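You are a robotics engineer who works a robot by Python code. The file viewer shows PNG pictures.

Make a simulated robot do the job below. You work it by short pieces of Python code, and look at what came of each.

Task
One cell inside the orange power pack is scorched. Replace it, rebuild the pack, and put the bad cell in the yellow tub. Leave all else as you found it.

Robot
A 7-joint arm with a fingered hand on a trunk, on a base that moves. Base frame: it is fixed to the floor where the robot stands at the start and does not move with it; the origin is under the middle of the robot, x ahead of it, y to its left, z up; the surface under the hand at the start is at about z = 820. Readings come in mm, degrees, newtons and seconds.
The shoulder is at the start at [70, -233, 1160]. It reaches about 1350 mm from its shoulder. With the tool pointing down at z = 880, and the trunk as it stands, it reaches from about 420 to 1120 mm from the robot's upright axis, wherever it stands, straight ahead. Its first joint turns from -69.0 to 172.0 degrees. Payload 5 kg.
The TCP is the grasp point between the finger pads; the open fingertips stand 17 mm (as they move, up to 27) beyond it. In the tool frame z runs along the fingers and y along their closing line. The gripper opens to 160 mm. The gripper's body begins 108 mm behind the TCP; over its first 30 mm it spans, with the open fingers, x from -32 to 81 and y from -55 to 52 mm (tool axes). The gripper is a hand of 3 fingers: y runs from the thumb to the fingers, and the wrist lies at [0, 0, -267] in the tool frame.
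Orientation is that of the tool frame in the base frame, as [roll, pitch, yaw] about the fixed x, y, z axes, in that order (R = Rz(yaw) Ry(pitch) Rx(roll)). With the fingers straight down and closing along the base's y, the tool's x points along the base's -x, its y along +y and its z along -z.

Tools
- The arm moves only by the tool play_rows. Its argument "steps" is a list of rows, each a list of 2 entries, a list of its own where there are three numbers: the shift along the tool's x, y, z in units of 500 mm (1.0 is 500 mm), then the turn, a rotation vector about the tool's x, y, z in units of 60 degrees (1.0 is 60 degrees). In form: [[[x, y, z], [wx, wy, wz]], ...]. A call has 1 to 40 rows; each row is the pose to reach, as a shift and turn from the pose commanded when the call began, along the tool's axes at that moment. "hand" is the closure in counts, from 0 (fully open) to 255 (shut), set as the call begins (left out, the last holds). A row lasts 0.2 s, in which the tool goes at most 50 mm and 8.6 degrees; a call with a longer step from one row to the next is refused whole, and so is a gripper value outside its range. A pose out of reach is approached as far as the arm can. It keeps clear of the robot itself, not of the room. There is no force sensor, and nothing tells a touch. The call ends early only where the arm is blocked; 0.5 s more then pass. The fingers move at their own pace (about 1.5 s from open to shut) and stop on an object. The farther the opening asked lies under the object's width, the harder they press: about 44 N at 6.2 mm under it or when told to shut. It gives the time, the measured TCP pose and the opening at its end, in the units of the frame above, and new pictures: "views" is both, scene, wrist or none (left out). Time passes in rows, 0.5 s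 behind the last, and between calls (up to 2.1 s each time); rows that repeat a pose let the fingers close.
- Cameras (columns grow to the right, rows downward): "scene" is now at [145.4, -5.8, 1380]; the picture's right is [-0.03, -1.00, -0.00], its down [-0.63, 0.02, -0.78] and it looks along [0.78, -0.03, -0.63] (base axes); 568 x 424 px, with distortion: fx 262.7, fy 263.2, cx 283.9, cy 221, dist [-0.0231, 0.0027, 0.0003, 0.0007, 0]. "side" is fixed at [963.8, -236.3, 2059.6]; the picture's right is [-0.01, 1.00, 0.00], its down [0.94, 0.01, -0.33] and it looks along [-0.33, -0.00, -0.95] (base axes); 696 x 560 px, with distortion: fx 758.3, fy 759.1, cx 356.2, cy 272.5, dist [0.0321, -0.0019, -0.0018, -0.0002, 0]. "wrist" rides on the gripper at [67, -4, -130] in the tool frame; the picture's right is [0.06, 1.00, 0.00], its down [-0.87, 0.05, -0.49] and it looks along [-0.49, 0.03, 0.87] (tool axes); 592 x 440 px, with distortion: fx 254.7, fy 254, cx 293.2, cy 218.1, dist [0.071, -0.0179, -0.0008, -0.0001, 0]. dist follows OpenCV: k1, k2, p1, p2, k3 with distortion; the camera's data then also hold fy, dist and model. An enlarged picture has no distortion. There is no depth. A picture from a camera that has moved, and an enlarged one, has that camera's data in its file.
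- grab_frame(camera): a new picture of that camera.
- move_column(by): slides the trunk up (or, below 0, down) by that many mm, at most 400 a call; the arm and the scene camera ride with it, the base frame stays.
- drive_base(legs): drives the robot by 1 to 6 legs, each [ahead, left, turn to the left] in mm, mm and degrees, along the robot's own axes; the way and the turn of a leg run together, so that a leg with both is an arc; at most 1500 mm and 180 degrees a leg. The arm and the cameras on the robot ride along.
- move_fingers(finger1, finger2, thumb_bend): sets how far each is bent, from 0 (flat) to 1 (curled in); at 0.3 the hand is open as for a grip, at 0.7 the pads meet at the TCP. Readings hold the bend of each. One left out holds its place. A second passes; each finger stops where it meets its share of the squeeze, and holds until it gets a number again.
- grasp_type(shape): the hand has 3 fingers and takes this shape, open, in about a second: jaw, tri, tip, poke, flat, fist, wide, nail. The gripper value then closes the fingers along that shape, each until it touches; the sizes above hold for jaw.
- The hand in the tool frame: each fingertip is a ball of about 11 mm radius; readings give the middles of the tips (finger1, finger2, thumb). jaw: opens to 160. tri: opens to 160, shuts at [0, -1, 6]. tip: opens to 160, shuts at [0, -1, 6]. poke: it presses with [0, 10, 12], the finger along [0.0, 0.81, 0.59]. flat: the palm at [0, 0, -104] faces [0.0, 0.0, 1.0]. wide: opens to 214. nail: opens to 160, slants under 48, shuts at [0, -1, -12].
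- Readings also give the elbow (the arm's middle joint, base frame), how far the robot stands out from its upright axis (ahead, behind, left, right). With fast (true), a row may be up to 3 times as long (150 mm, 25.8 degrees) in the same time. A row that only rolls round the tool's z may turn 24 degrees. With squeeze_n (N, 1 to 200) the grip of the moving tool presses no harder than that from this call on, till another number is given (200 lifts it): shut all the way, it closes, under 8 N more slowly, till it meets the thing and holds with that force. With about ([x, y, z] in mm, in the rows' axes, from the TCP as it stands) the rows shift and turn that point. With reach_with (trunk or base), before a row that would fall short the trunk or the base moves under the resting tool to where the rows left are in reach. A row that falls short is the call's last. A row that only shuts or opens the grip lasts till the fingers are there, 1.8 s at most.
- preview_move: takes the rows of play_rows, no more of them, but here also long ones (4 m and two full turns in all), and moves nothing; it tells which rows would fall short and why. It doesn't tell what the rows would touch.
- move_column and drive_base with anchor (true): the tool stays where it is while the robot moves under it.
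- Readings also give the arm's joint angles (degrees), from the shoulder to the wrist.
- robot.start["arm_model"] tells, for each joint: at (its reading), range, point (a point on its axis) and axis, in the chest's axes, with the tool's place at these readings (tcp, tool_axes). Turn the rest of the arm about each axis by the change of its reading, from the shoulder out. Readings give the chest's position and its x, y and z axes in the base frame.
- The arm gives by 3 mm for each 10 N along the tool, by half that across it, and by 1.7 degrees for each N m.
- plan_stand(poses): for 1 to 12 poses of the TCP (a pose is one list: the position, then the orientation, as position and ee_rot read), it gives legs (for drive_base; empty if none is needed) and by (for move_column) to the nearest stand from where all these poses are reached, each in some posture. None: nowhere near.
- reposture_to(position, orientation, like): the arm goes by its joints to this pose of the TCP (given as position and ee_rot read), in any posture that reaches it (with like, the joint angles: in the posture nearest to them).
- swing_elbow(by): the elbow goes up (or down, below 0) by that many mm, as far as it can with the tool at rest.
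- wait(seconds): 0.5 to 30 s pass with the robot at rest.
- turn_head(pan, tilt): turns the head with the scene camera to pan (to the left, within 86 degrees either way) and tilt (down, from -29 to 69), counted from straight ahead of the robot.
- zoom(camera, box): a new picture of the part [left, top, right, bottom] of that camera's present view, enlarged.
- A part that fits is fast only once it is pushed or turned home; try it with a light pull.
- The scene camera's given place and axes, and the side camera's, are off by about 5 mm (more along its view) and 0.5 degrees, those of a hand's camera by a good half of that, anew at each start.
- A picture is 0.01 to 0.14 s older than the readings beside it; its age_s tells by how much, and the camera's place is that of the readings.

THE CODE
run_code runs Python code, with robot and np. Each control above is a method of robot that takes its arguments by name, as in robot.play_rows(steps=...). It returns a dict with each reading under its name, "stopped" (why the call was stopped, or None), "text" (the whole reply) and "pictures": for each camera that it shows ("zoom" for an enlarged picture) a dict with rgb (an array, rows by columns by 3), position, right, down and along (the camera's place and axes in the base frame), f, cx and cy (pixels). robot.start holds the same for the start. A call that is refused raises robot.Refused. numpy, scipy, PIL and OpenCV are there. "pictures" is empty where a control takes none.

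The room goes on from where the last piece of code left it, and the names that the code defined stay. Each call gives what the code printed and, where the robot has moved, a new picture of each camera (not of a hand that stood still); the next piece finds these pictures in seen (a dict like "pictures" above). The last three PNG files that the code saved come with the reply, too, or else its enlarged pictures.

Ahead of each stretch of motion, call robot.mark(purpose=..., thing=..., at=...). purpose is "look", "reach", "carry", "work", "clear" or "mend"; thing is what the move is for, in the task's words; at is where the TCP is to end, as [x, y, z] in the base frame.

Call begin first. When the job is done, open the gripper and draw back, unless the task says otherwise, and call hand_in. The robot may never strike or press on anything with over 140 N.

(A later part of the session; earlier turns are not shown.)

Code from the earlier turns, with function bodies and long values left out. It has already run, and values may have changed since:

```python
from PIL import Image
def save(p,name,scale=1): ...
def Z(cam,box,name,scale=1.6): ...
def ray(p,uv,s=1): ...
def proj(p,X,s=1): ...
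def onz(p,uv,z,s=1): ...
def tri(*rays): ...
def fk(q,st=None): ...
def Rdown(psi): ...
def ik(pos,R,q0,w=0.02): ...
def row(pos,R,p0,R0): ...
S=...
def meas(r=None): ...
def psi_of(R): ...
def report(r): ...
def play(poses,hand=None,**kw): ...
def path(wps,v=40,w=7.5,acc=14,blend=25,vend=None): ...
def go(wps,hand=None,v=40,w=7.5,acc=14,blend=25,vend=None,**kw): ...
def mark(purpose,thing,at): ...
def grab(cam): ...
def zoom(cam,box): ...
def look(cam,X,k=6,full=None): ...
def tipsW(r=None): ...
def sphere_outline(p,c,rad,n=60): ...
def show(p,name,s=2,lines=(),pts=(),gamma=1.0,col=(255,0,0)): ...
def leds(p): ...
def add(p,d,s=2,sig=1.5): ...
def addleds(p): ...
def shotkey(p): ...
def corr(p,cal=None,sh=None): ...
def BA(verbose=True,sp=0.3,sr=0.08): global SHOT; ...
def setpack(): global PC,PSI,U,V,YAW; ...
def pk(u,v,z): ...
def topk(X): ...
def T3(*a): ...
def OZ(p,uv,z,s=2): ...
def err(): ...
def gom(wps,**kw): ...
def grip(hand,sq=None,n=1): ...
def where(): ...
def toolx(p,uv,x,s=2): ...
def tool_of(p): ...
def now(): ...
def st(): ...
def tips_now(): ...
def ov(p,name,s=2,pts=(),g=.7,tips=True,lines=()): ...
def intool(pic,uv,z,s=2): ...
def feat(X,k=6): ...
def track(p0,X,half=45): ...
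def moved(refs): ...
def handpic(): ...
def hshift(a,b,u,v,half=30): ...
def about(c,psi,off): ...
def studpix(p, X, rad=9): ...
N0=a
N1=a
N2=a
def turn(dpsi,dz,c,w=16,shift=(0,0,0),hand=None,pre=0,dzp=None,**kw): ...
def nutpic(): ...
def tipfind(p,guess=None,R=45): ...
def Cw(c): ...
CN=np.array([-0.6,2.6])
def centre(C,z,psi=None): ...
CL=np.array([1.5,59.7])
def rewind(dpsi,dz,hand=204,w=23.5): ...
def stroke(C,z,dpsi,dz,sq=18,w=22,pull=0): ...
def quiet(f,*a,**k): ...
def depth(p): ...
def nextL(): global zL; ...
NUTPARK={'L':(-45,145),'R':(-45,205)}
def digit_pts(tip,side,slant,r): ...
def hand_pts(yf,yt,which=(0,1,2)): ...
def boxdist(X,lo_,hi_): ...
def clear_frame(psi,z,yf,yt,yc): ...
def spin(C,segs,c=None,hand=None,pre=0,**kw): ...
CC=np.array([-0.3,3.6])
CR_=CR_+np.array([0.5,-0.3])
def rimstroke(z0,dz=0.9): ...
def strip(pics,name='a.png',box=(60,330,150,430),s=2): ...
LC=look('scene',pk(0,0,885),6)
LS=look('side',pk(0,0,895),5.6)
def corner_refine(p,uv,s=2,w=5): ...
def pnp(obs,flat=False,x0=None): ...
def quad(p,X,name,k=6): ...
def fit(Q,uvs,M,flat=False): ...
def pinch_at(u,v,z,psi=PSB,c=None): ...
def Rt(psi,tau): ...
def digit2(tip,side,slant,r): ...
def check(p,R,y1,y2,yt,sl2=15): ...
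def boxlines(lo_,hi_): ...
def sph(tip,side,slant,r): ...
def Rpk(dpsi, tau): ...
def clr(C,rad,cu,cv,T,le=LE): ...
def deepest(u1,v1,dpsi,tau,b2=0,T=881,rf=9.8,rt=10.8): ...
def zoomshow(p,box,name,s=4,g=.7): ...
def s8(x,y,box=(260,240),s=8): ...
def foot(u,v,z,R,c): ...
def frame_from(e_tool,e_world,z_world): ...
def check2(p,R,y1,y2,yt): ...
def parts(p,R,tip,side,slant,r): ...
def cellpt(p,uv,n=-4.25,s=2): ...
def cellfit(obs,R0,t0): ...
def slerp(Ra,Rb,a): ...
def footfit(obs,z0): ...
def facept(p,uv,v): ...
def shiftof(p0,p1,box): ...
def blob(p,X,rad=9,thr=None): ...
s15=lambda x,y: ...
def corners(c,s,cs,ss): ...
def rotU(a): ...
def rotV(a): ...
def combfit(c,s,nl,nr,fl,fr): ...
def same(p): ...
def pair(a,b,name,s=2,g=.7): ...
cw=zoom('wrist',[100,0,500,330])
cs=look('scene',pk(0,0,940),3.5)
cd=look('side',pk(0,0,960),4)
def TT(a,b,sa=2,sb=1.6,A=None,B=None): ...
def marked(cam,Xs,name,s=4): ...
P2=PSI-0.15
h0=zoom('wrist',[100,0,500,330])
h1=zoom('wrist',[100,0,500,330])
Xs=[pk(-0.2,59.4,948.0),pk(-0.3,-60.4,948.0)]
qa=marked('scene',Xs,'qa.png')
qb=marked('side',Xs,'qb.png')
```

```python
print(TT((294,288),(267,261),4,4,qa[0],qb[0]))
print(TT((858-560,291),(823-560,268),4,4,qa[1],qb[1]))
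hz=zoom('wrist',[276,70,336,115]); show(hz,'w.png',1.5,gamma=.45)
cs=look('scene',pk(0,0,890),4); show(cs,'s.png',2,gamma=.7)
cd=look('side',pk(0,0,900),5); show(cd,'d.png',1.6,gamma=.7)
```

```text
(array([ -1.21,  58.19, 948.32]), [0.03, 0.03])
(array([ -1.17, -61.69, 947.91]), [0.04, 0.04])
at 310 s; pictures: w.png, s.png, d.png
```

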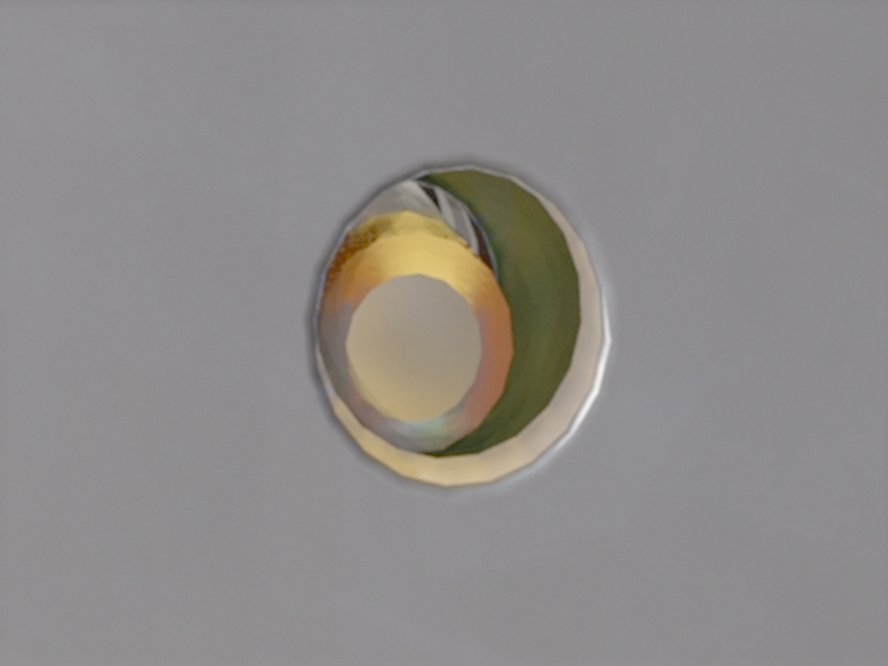

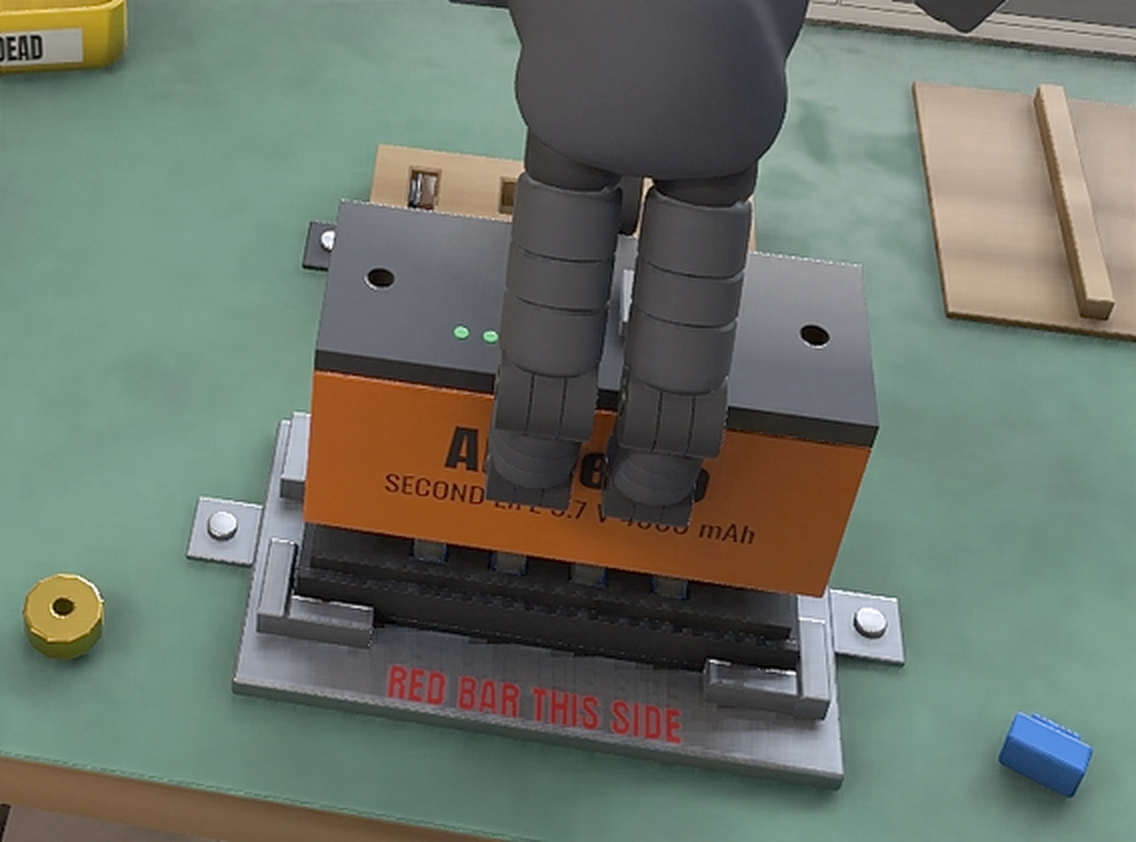

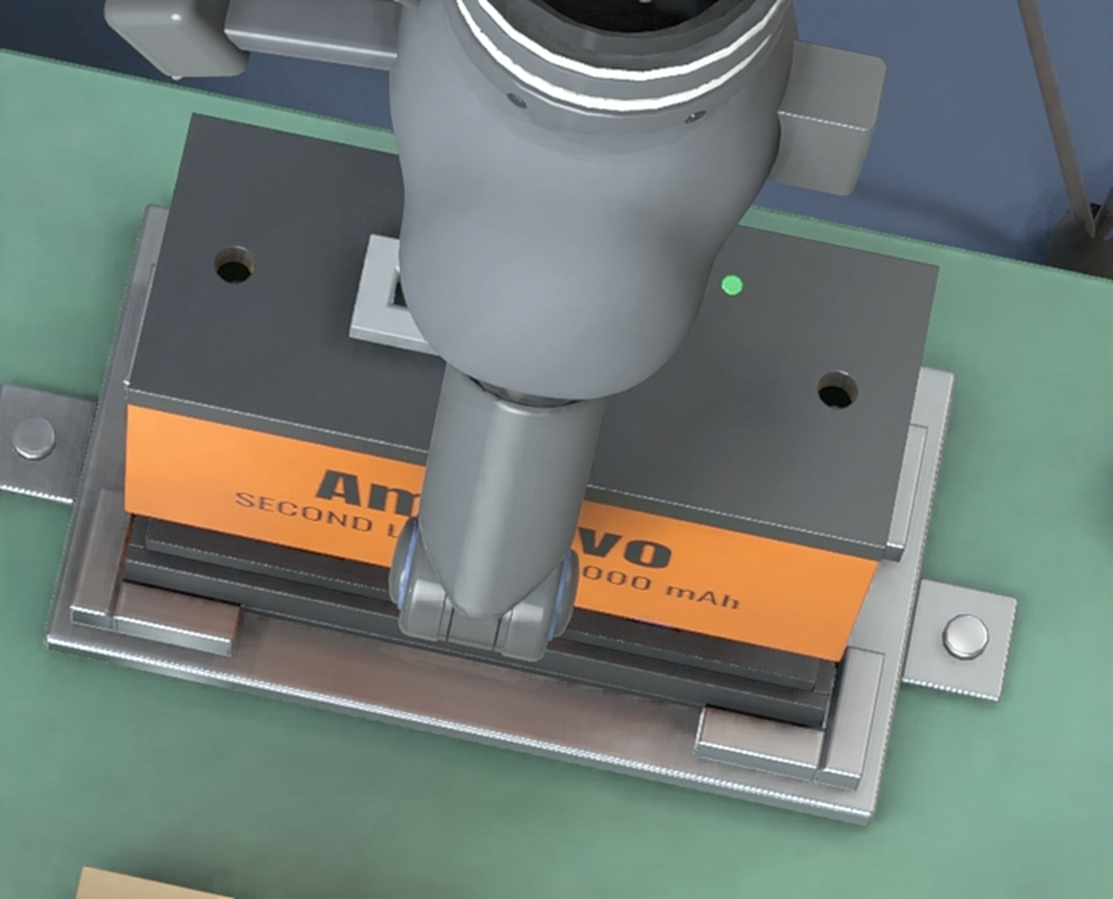

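```python
r=go([(pk(-0.45,-0.75,929.5),P2),(pk(-0.4,-0.75,922),P2),(pk(-0.4,-0.75,903.6),P2)],v=4,acc=1.5,blend=0.5,vend=1)
st()
h2=zoom('wrist',[100,0,500,330]); pair(h0,h2,'w.png',1.2)
Xs=[pk(-0.2,59.4,920.5),pk(-0.3,-60.4,920.5)]
cs=look('scene',pk(0,0,890),4); show(cs,'s.png',2,gamma=.7)
cd=look('side',pk(0,0,900),5); show(cd,'d.png',1.6,gamma=.7)
```

```text
t 311.7 pos [ 546.4 -140.1  904.1] err [ 0.25 -0.42  0.5 ] psi 77.90 roterr [-0.14 -0.17  0.11] gap 55.1 stopped None
   tips [[14.8, 38.0, 5.9], [-15.6, 37.9, 5.6], [0.3, -40.3, 5.4]] q [125.7, 35.1, -118.3, 134.7, -65.8, 15.6, 17.8]
settled TCP in pack [ -1.07  -1.15 903.24] cmd [ -0.4   -0.75 903.6 ] psi-PSI 0.06 tilt [-0.34 -0.12]
at 312 s; pictures: scene, wrist, side, w.png, s.png, d.png
```

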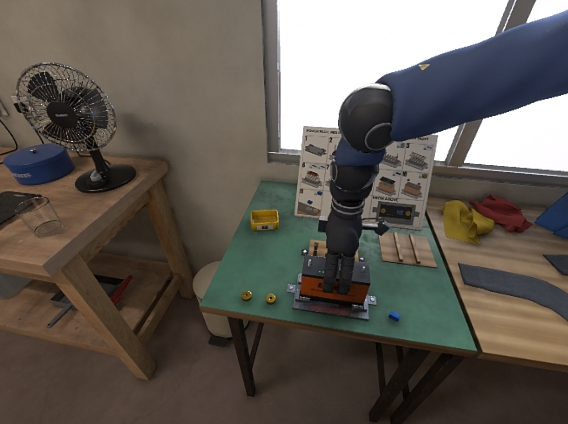

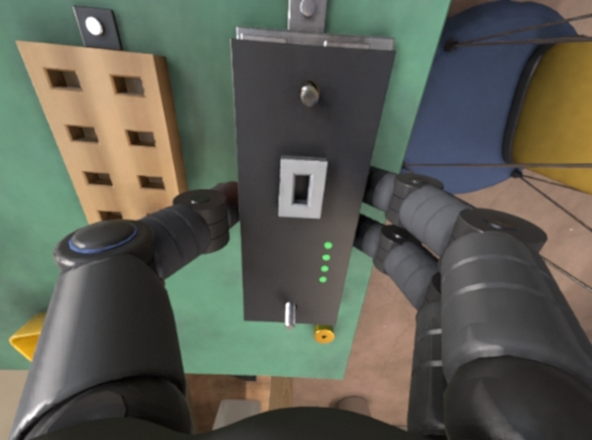

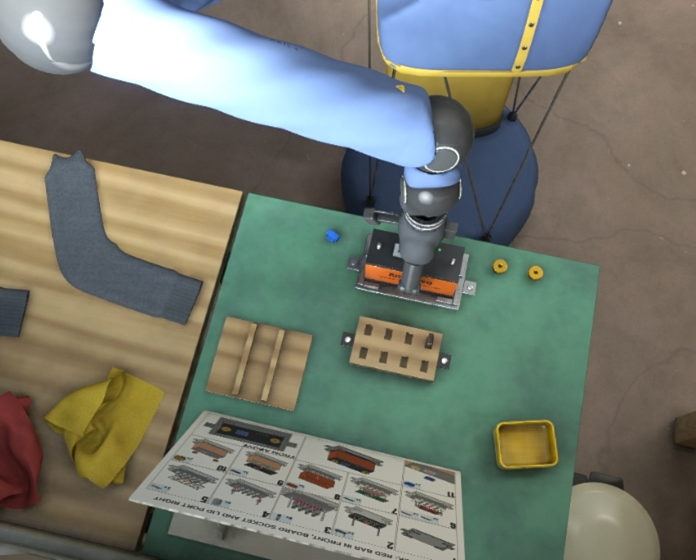

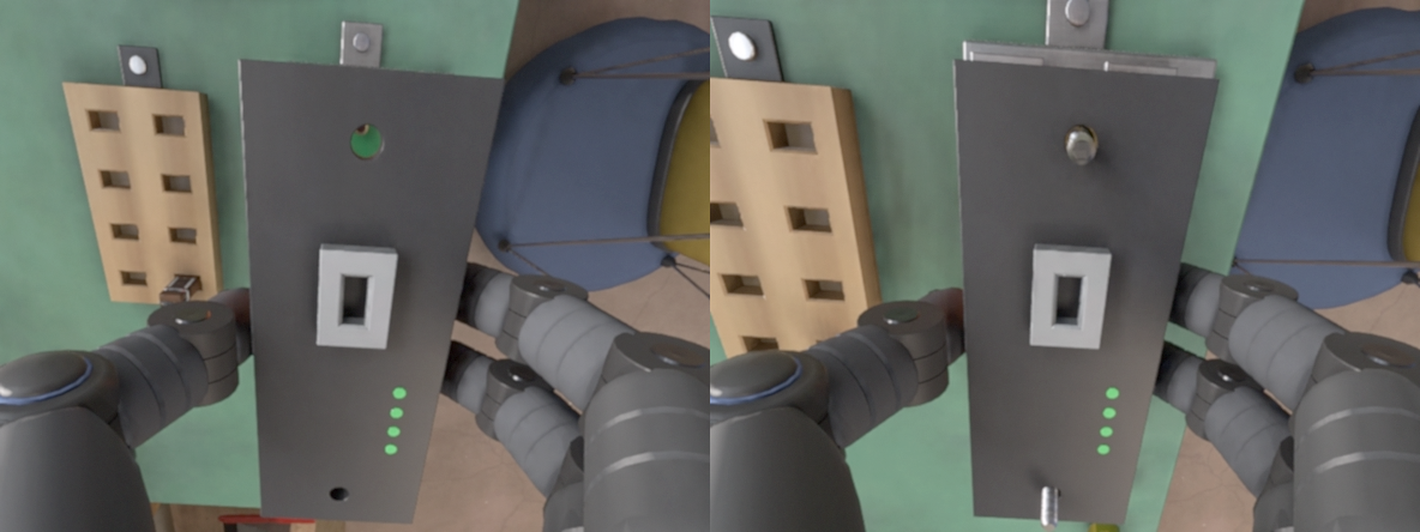

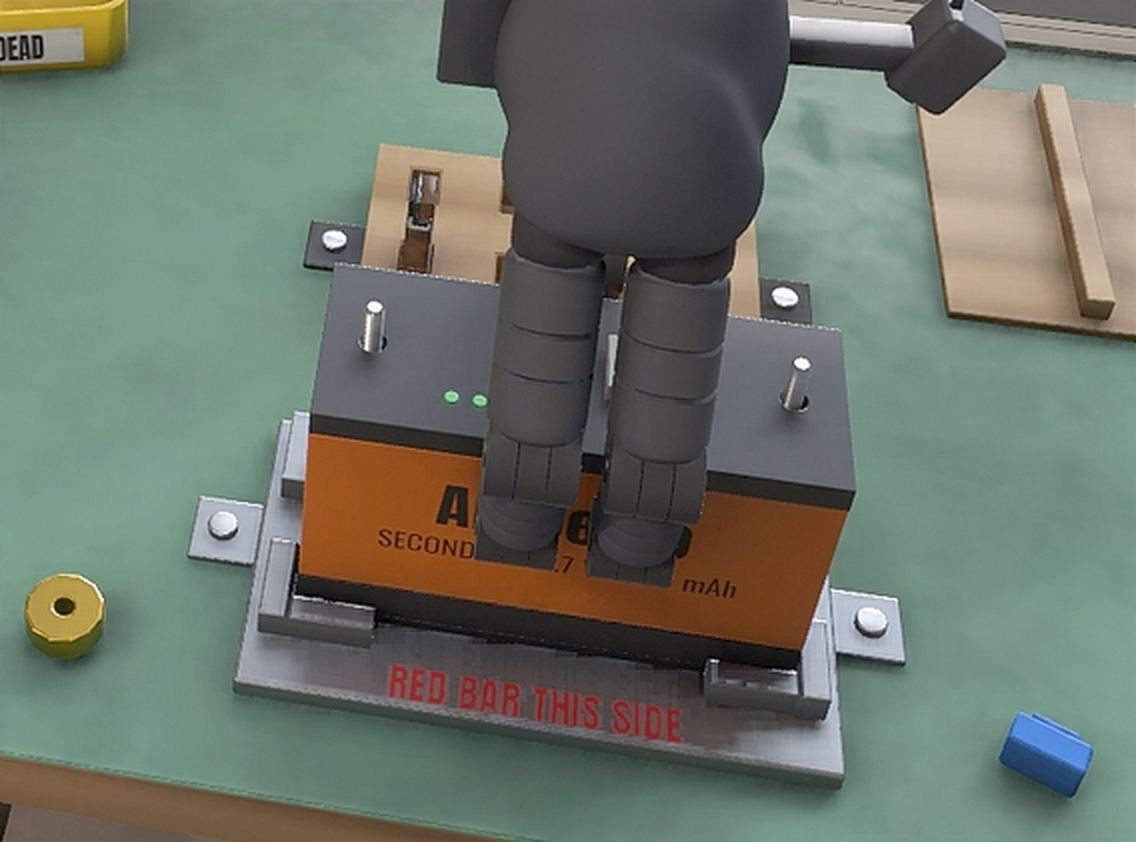

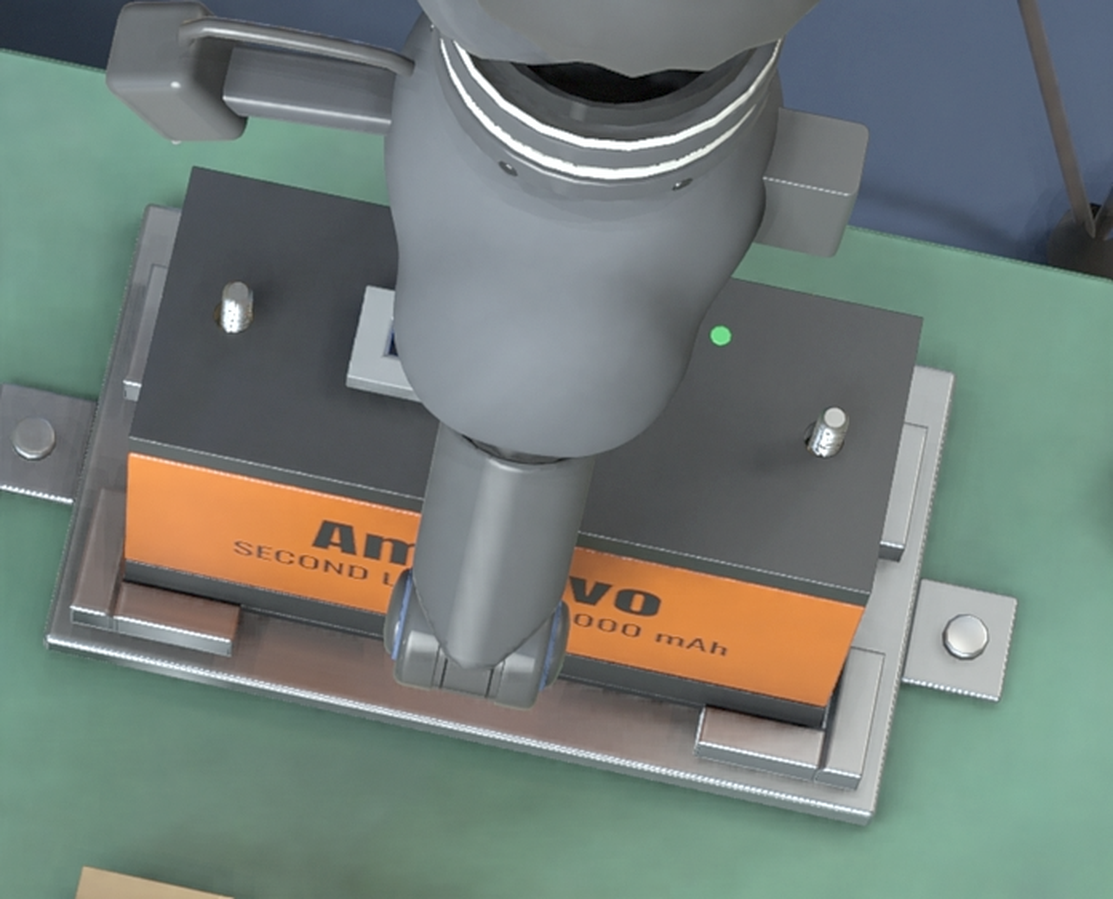

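```python
for n,a,b in [('nL',(311,413),(922,318)),('nR',(855,492),(192,167)),('fL',(335,263),(869,593)),('fR',(841,329),(131,437))]:
    print(n,TT(a,b))
print('stud',TT((375,305),(834,417)),TT((802,362),(236,291)))
for nm in ('LC','LS','pS','pC'):
    p=globals()[nm]; print(nm,type(p), p['cam'] if isinstance(p,dict) else [q['cam'] for q in p])
a=same(LC); pair(LC,a,'a.png',1.3); b=same(LS); pair(LS,b,'b.png',1.1)
```

```text
nL (array([-30.42,  73.49, 921.22]), [0.13, 0.13])
nR (array([-30.51, -75.78, 920.12]), [0.01, 0.01])
fL (array([ 28.93,  73.54, 921.24]), [0.11, 0.11])
fR (array([ 28.93, -75.62, 921.01]), [0.22, 0.22])
stud (array([ -0.15,  59.28, 936.14]), [0.03, 0.03]) (array([ -0.23, -60.63, 935.94]), [0.2, 0.2])
LC <class 'dict'> scene
LS <class 'dict'> side
pS <class 'dict'> side
pC <class 'dict'> scene
at 312 s; pictures: a.png, b.png
```

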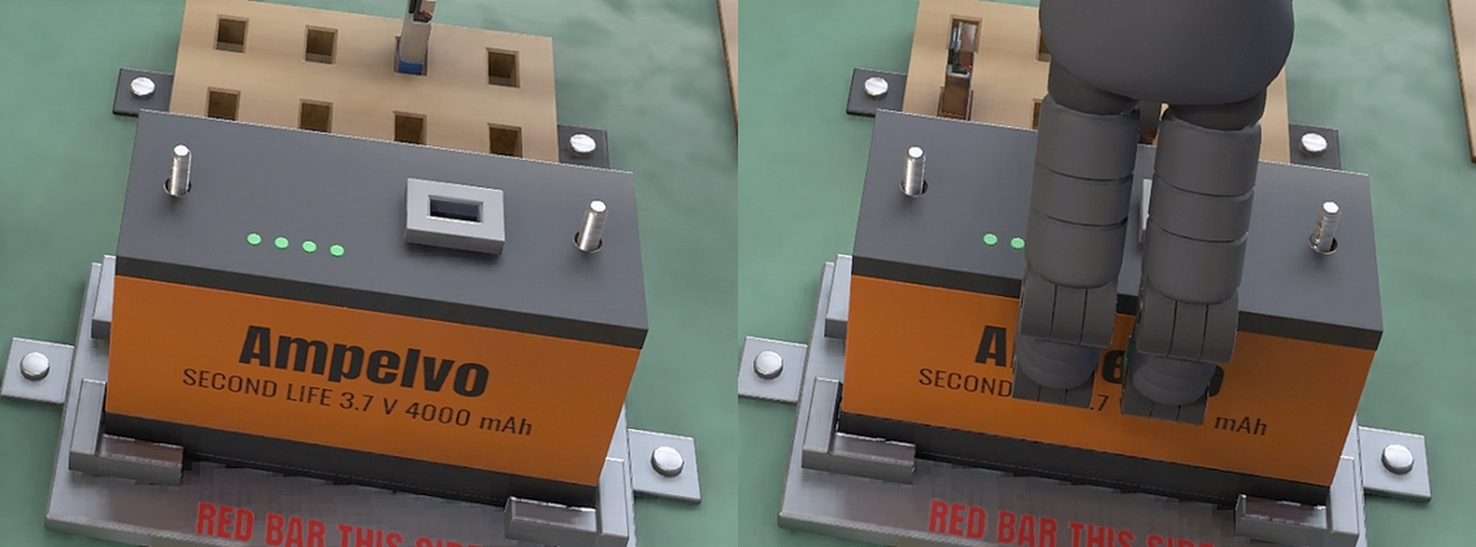

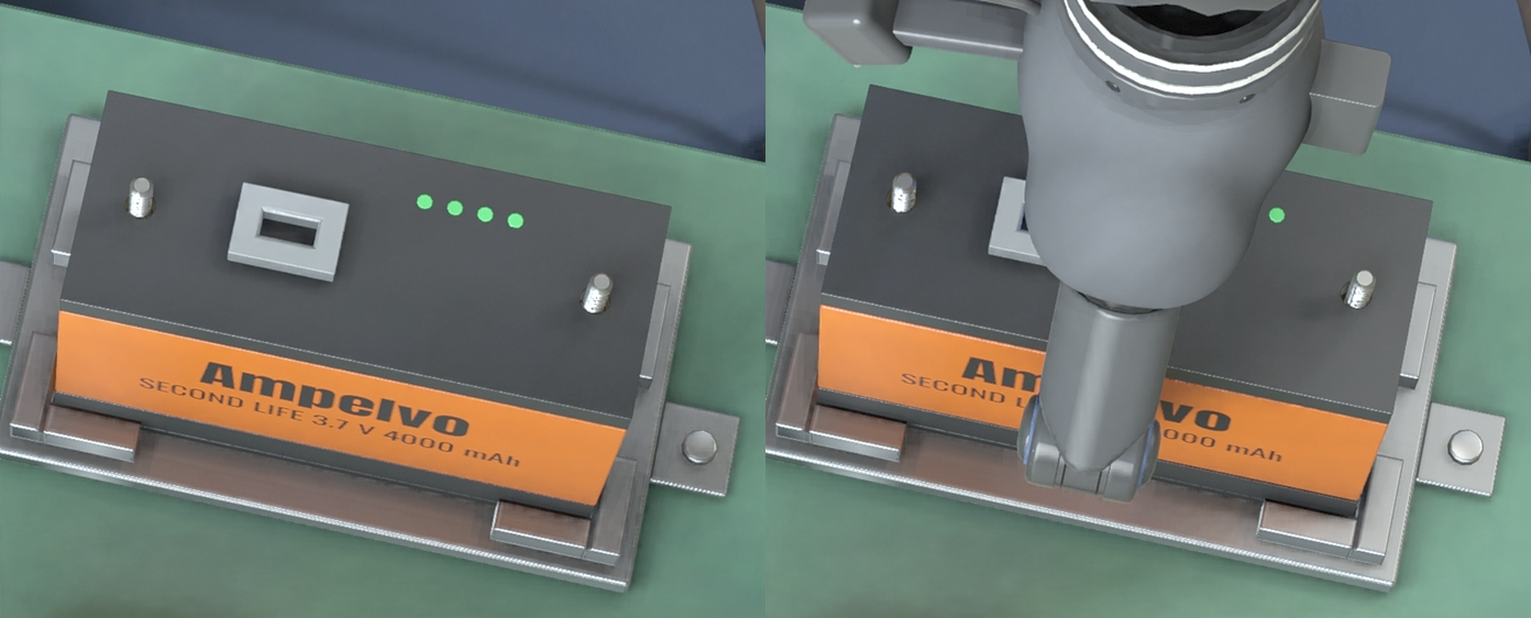

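```python
def crop(p,X,h=45):
    u,v=np.round(proj(corr(p),X)[0]).astype(int); H,W=p['rgb'].shape[:2]; u=int(np.clip(u,h,W-h)); v=int(np.clip(v,h,H-h)); return p['rgb'][v-h:v+h,u-h:u+h]
def grid(rows,name,s=4,g=.7):
    a=np.vstack([np.hstack(r) for r in rows]); a=(255*(a/255.)**g).astype(np.uint8); Image.fromarray(a).resize((int(a.shape[1]*s),int(a.shape[0]*s)),Image.LANCZOS).save(name)
Xf=[pk(29,-74,914),pk(29,74,914),pk(29,-74,846),pk(29,74,846)]
Xn=[pk(-29,74,914),pk(-29,-74,914),pk(-29,74,846),pk(-29,-74,846)]
grid([[crop(p,X,35) for X in Xf] for p in (LS,b)],'a.png',5)
grid([[crop(p,X,35) for X in Xn] for p in (LC,a)],'b.png',5)
```

```text
at 312 s; pictures: a.png, b.png
```

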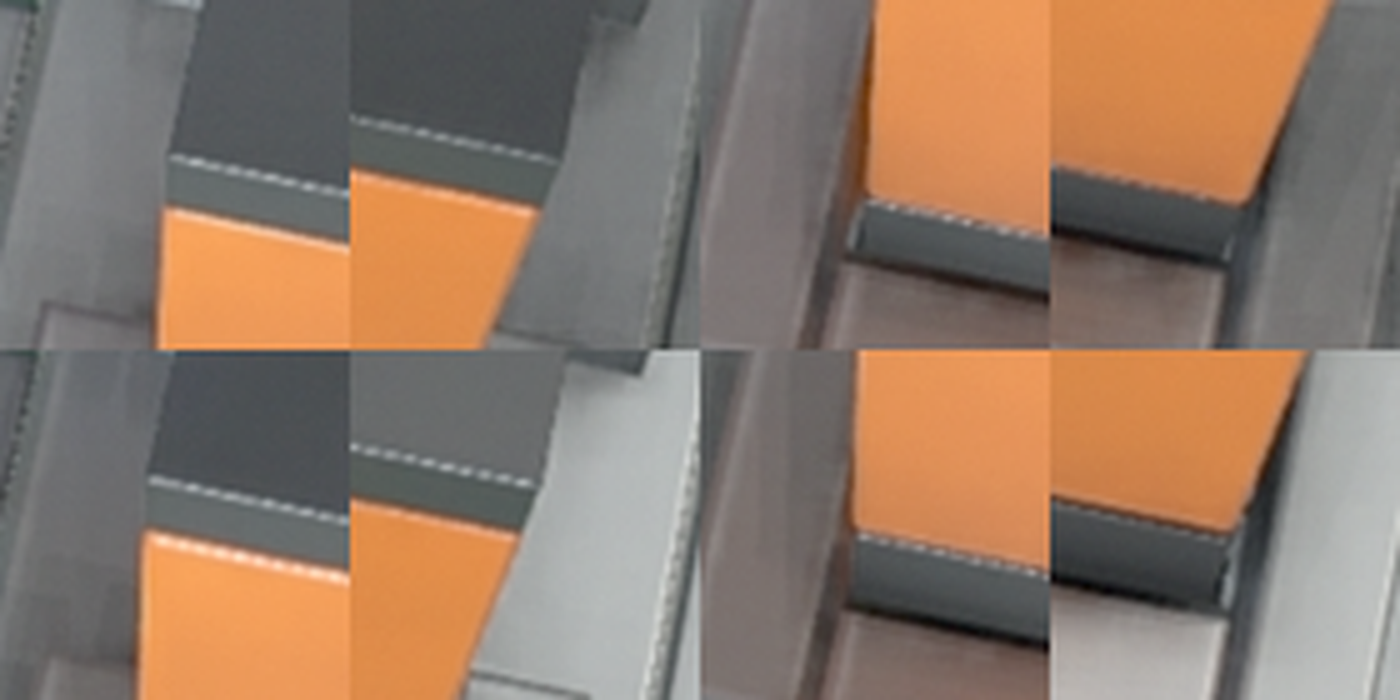

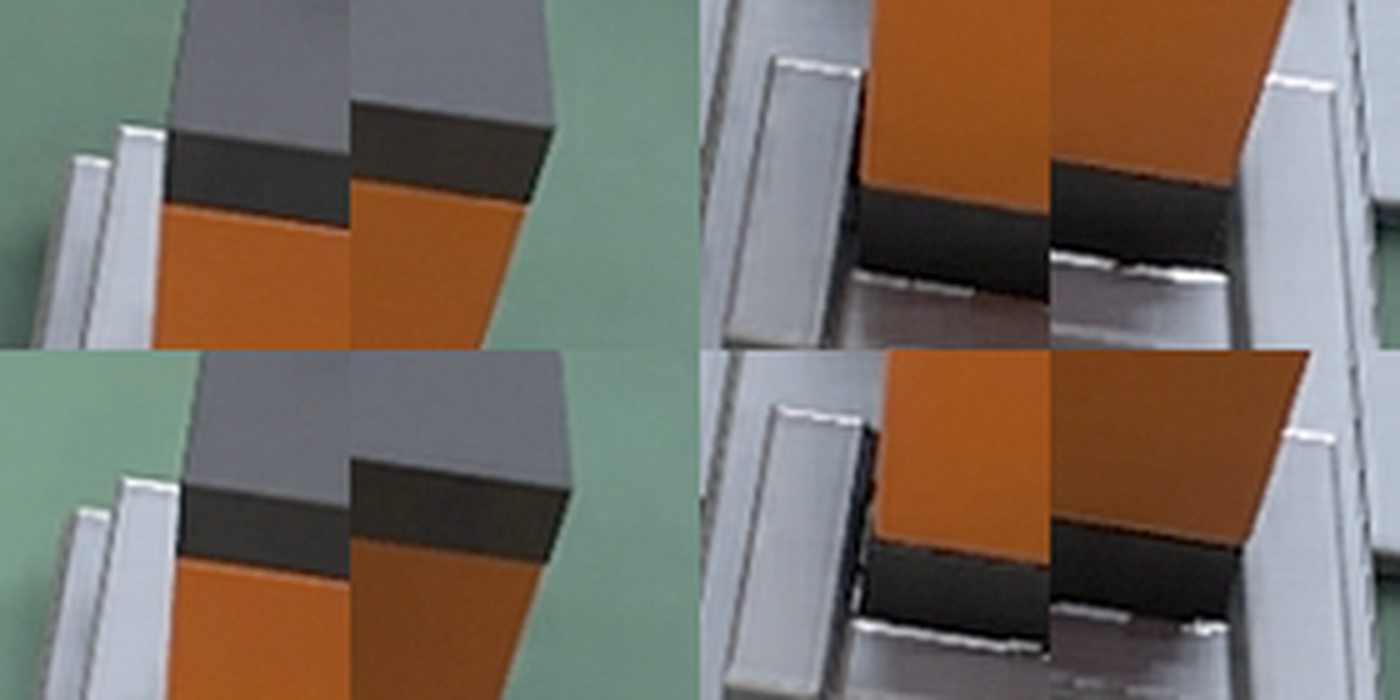

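```python
Xs=[pk(-48,147,833.3),pk(-47,207,833.3)]
qa=marked('scene',Xs,'qa.png'); qb=marked('side',Xs,'qb.png')
print(CN,CC,CL,CR_,NUTPARK)
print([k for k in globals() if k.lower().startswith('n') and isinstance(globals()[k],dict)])
```

```text
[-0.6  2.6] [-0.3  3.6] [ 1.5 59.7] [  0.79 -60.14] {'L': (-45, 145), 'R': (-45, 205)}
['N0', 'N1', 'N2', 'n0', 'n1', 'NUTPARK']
at 312 s; pictures: qa.png, qb.png
```

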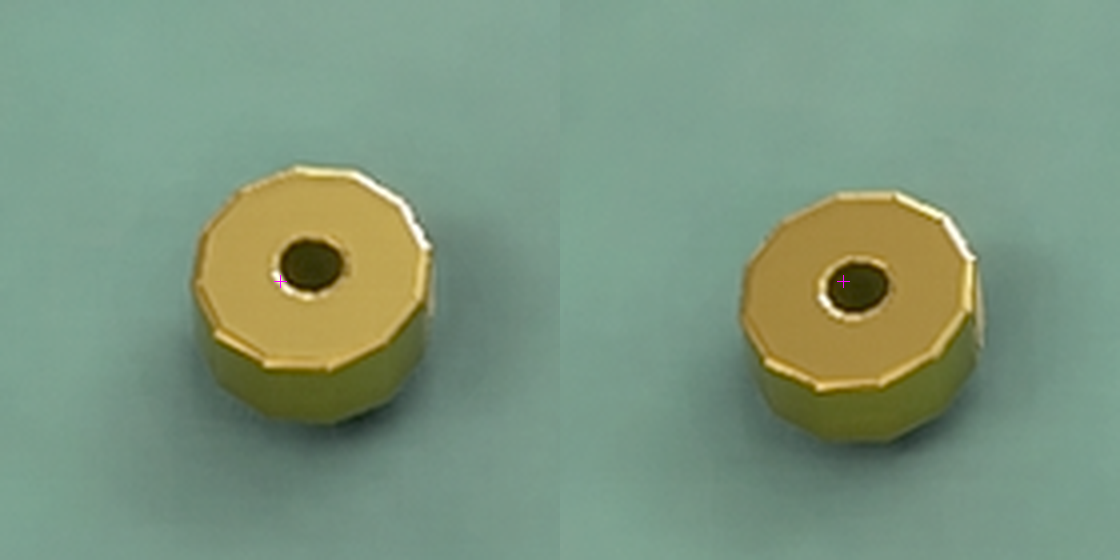

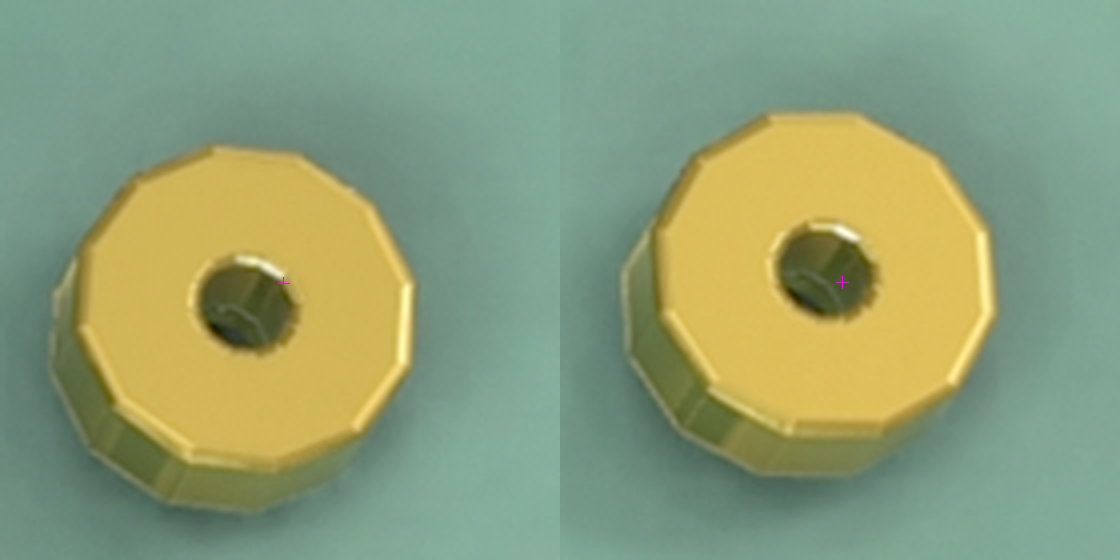

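```python
print(TT((311,267),(245,303),4,4,qa[0],qb[0]))
print(TT((857-560,288),(824-560,270),4,4,qa[1],qb[1]))
def prev(poses):
    r=robot.preview_move(steps=[row(p,R,S['p'],S['R']) for p,R in poses]); print(r['text'][:900])
prev([(pk(-0.4,-0.75,965),Rdown(PSI)),(pk(-25,90,965),Rdown(170)),(centre((-45,145),900,258),Rdown(258)),(centre((-45,145),838,258),Rdown(258))])
show(N0,'a.png',1);show(N1,'b.png',1);show(N2,'c.png',1)
```

```text
(array([-45.9 , 144.46, 833.39]), [0.14, 0.14])
(array([-47.58, 205.44, 833.44]), [0.13, 0.13])
would fall short: row 3, 4 (row 3: joint 5, 7 at its end (1 is at the shoulder); short by 12.0 mm and 36.0 degrees; another posture of the arm reaches the last pose; with reach_with the robot looks for a place from which the rows are in reach)
fingertips at the last pose, as now bent (base frame): [[571.0, 21.0, 833.0], [565.0, -8.0, 833.0], [492.0, 23.0, 834.0]]
at 312 s; pictures: scene, wrist, side, a.png, b.png, c.png
```

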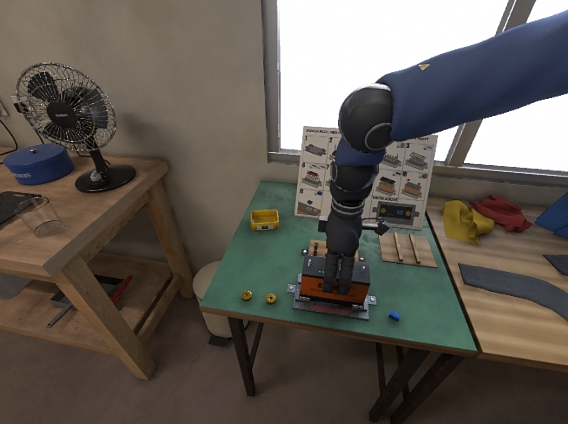

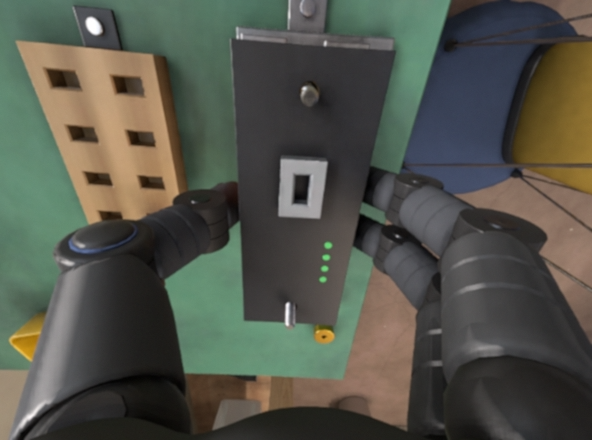

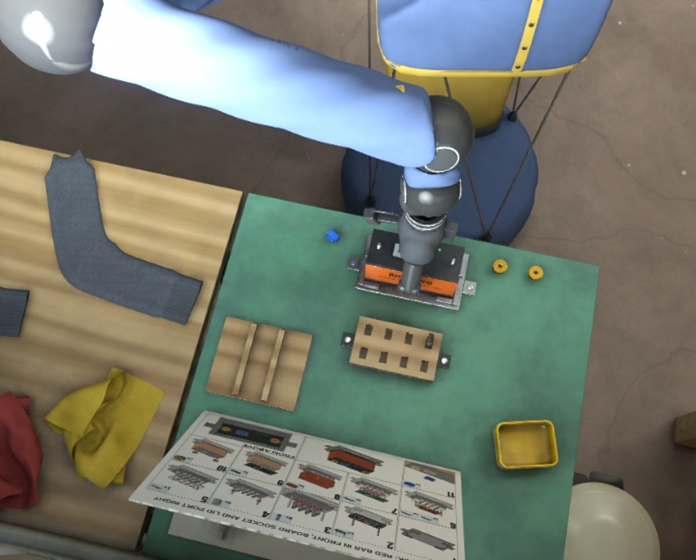

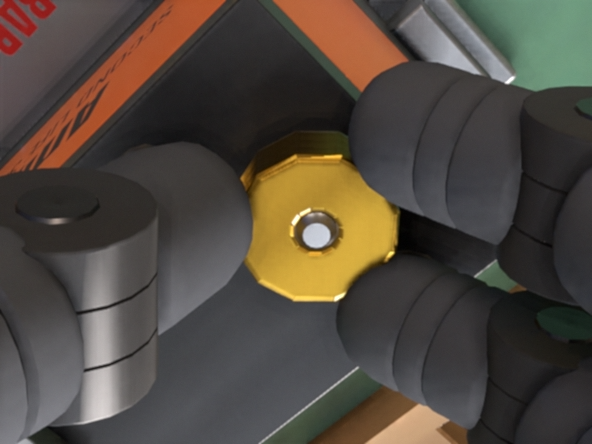

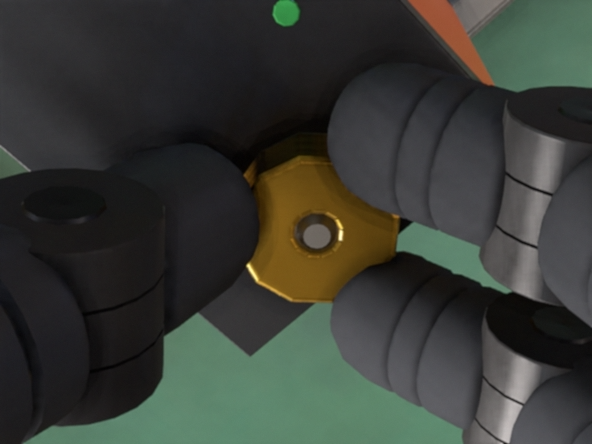

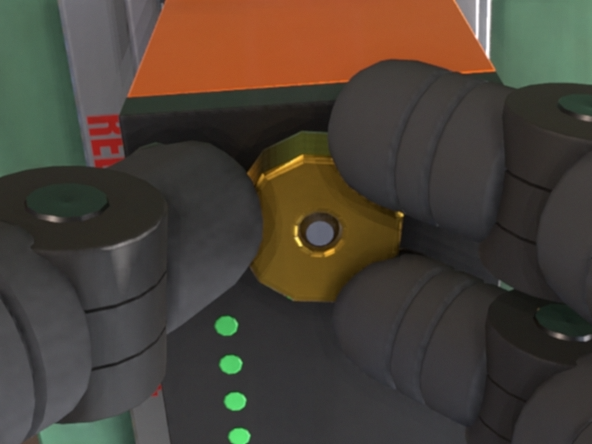

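```python
for ps in (256,):
    prev([(pk(-0.4,-0.75,965),Rdown(PSI)),(pk(-25,90,965),Rdown(170)),(centre((-45,145),900,ps),Rdown(ps)),(centre((-45,145),838,ps),Rdown(ps)),(centre((-45,145),965,ps),Rdown(ps)),(centre((0,60),965,ps),Rdown(ps)),(centre((0,60),944,ps),Rdown(ps))])
```

```text
every row is in reach
fingertips at the last pose, as now bent (base frame): [[597.0, -72.0, 939.0], [590.0, -101.0, 939.0], [518.0, -68.0, 940.0]]
at 312 s; pictures: scene, wrist, side
```

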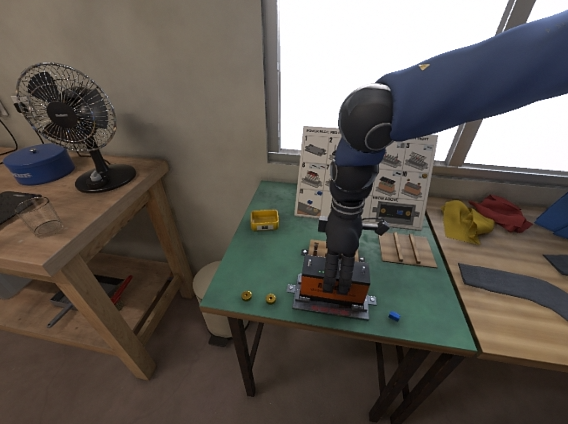

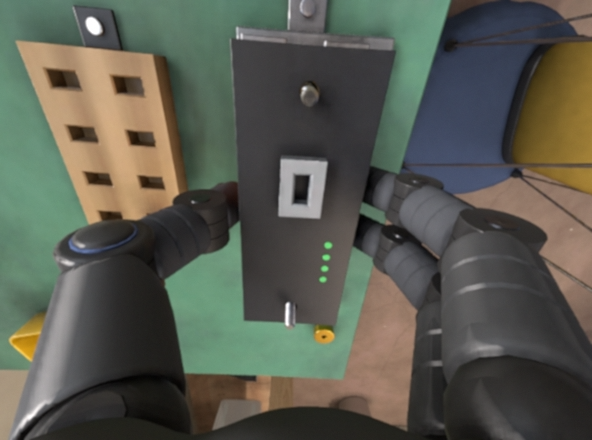

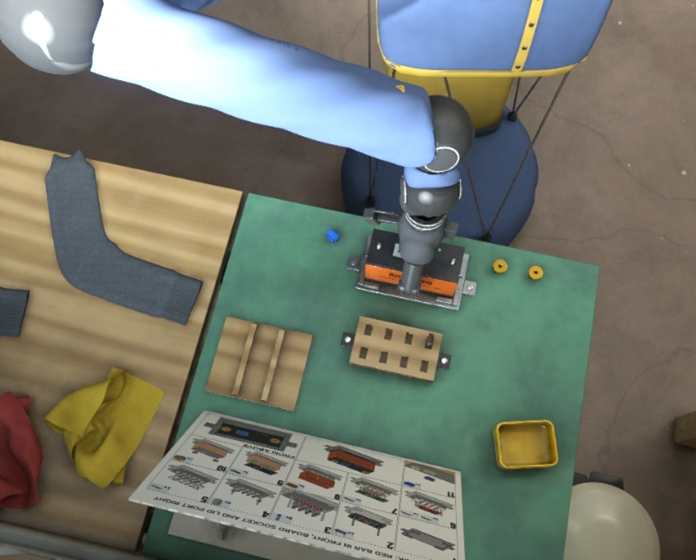

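```python
mark('clear','cover of the power pack',pk(-0.4,-0.5,958))
play([(pk(-0.4,-0.5,903.2),S['R'])],255,squeeze_n=5)
grip(135,10)
quiet(go,[(pk(-0.4,-0.5,950),P2)],v=25,acc=12,vend=40)
CNL=(-45.6,143.6)
mark('reach','left nut',centre(CNL,838.3,258))
r=go([(pk(-3,10,966),95),(pk(-25,95,964),175),(centre(CNL,925,235),235),(centre(CNL,875,258),258),(centre(CNL,846,258),258)],hand=196,v=36,w=8.3,acc=14,blend=15,vend=6); S['psi']=258
st(); n0=nutpic(); show(n0,'w.png',1.5)
Xs=[pk(-0.2,59.4,935.7),pk(-0.3,-60.4,935.7)]
a=same(LC); pair(LC,a,'a.png',1.3); b=same(LS); pair(LS,b,'b.png',1.1)
```

```text
t 312.4 pos [ 545.5 -139.1  904. ] err [-0.7   0.33  0.8 ] psi 77.90 roterr [-0.04 -0.2   0.11] gap 55.3 stopped None
   tips [[14.8, 38.0, 5.9], [-15.5, 37.5, 6.8], [0.3, -40.3, 5.4]] q [125.6, 35.0, -118.3, 134.7, -65.8, 15.6, 17.9]
t 313.5 pos [ 545.6 -139.   903.9] err [-0.6   0.43  0.7 ] psi 77.90 roterr [-0.14 -0.17  0.11] gap 75.0 stopped None
   tips [[14.7, 46.0, 6.0], [-14.7, 47.9, 5.7], [0.5, -50.0, 5.0]] q [125.6, 35.0, -118.3, 134.7, -65.8, 15.6, 17.9]
t 320.5 pos [528.6  13.5 846. ] err [-1.1   1.44  0.  ] psi -102.30 roterr [-0.24 -0.15 -0.3 ] gap 37.6 stopped None
   tips [[15.1, 29.4, 6.0], [-14.9, 28.3, 6.6], [-0.2, -30.2, 4.0]] q [123.0, 14.4, -120.5, 129.9, -54.4, 11.7, -147.2]
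settled TCP in pack [-49.97 145.06 843.76] cmd [-48.2 144.2 846. ] psi-PSI -180.23 tilt [-0.06 -0.05]
at 321 s; pictures: scene, wrist, side, w.png, a.png, b.png
```

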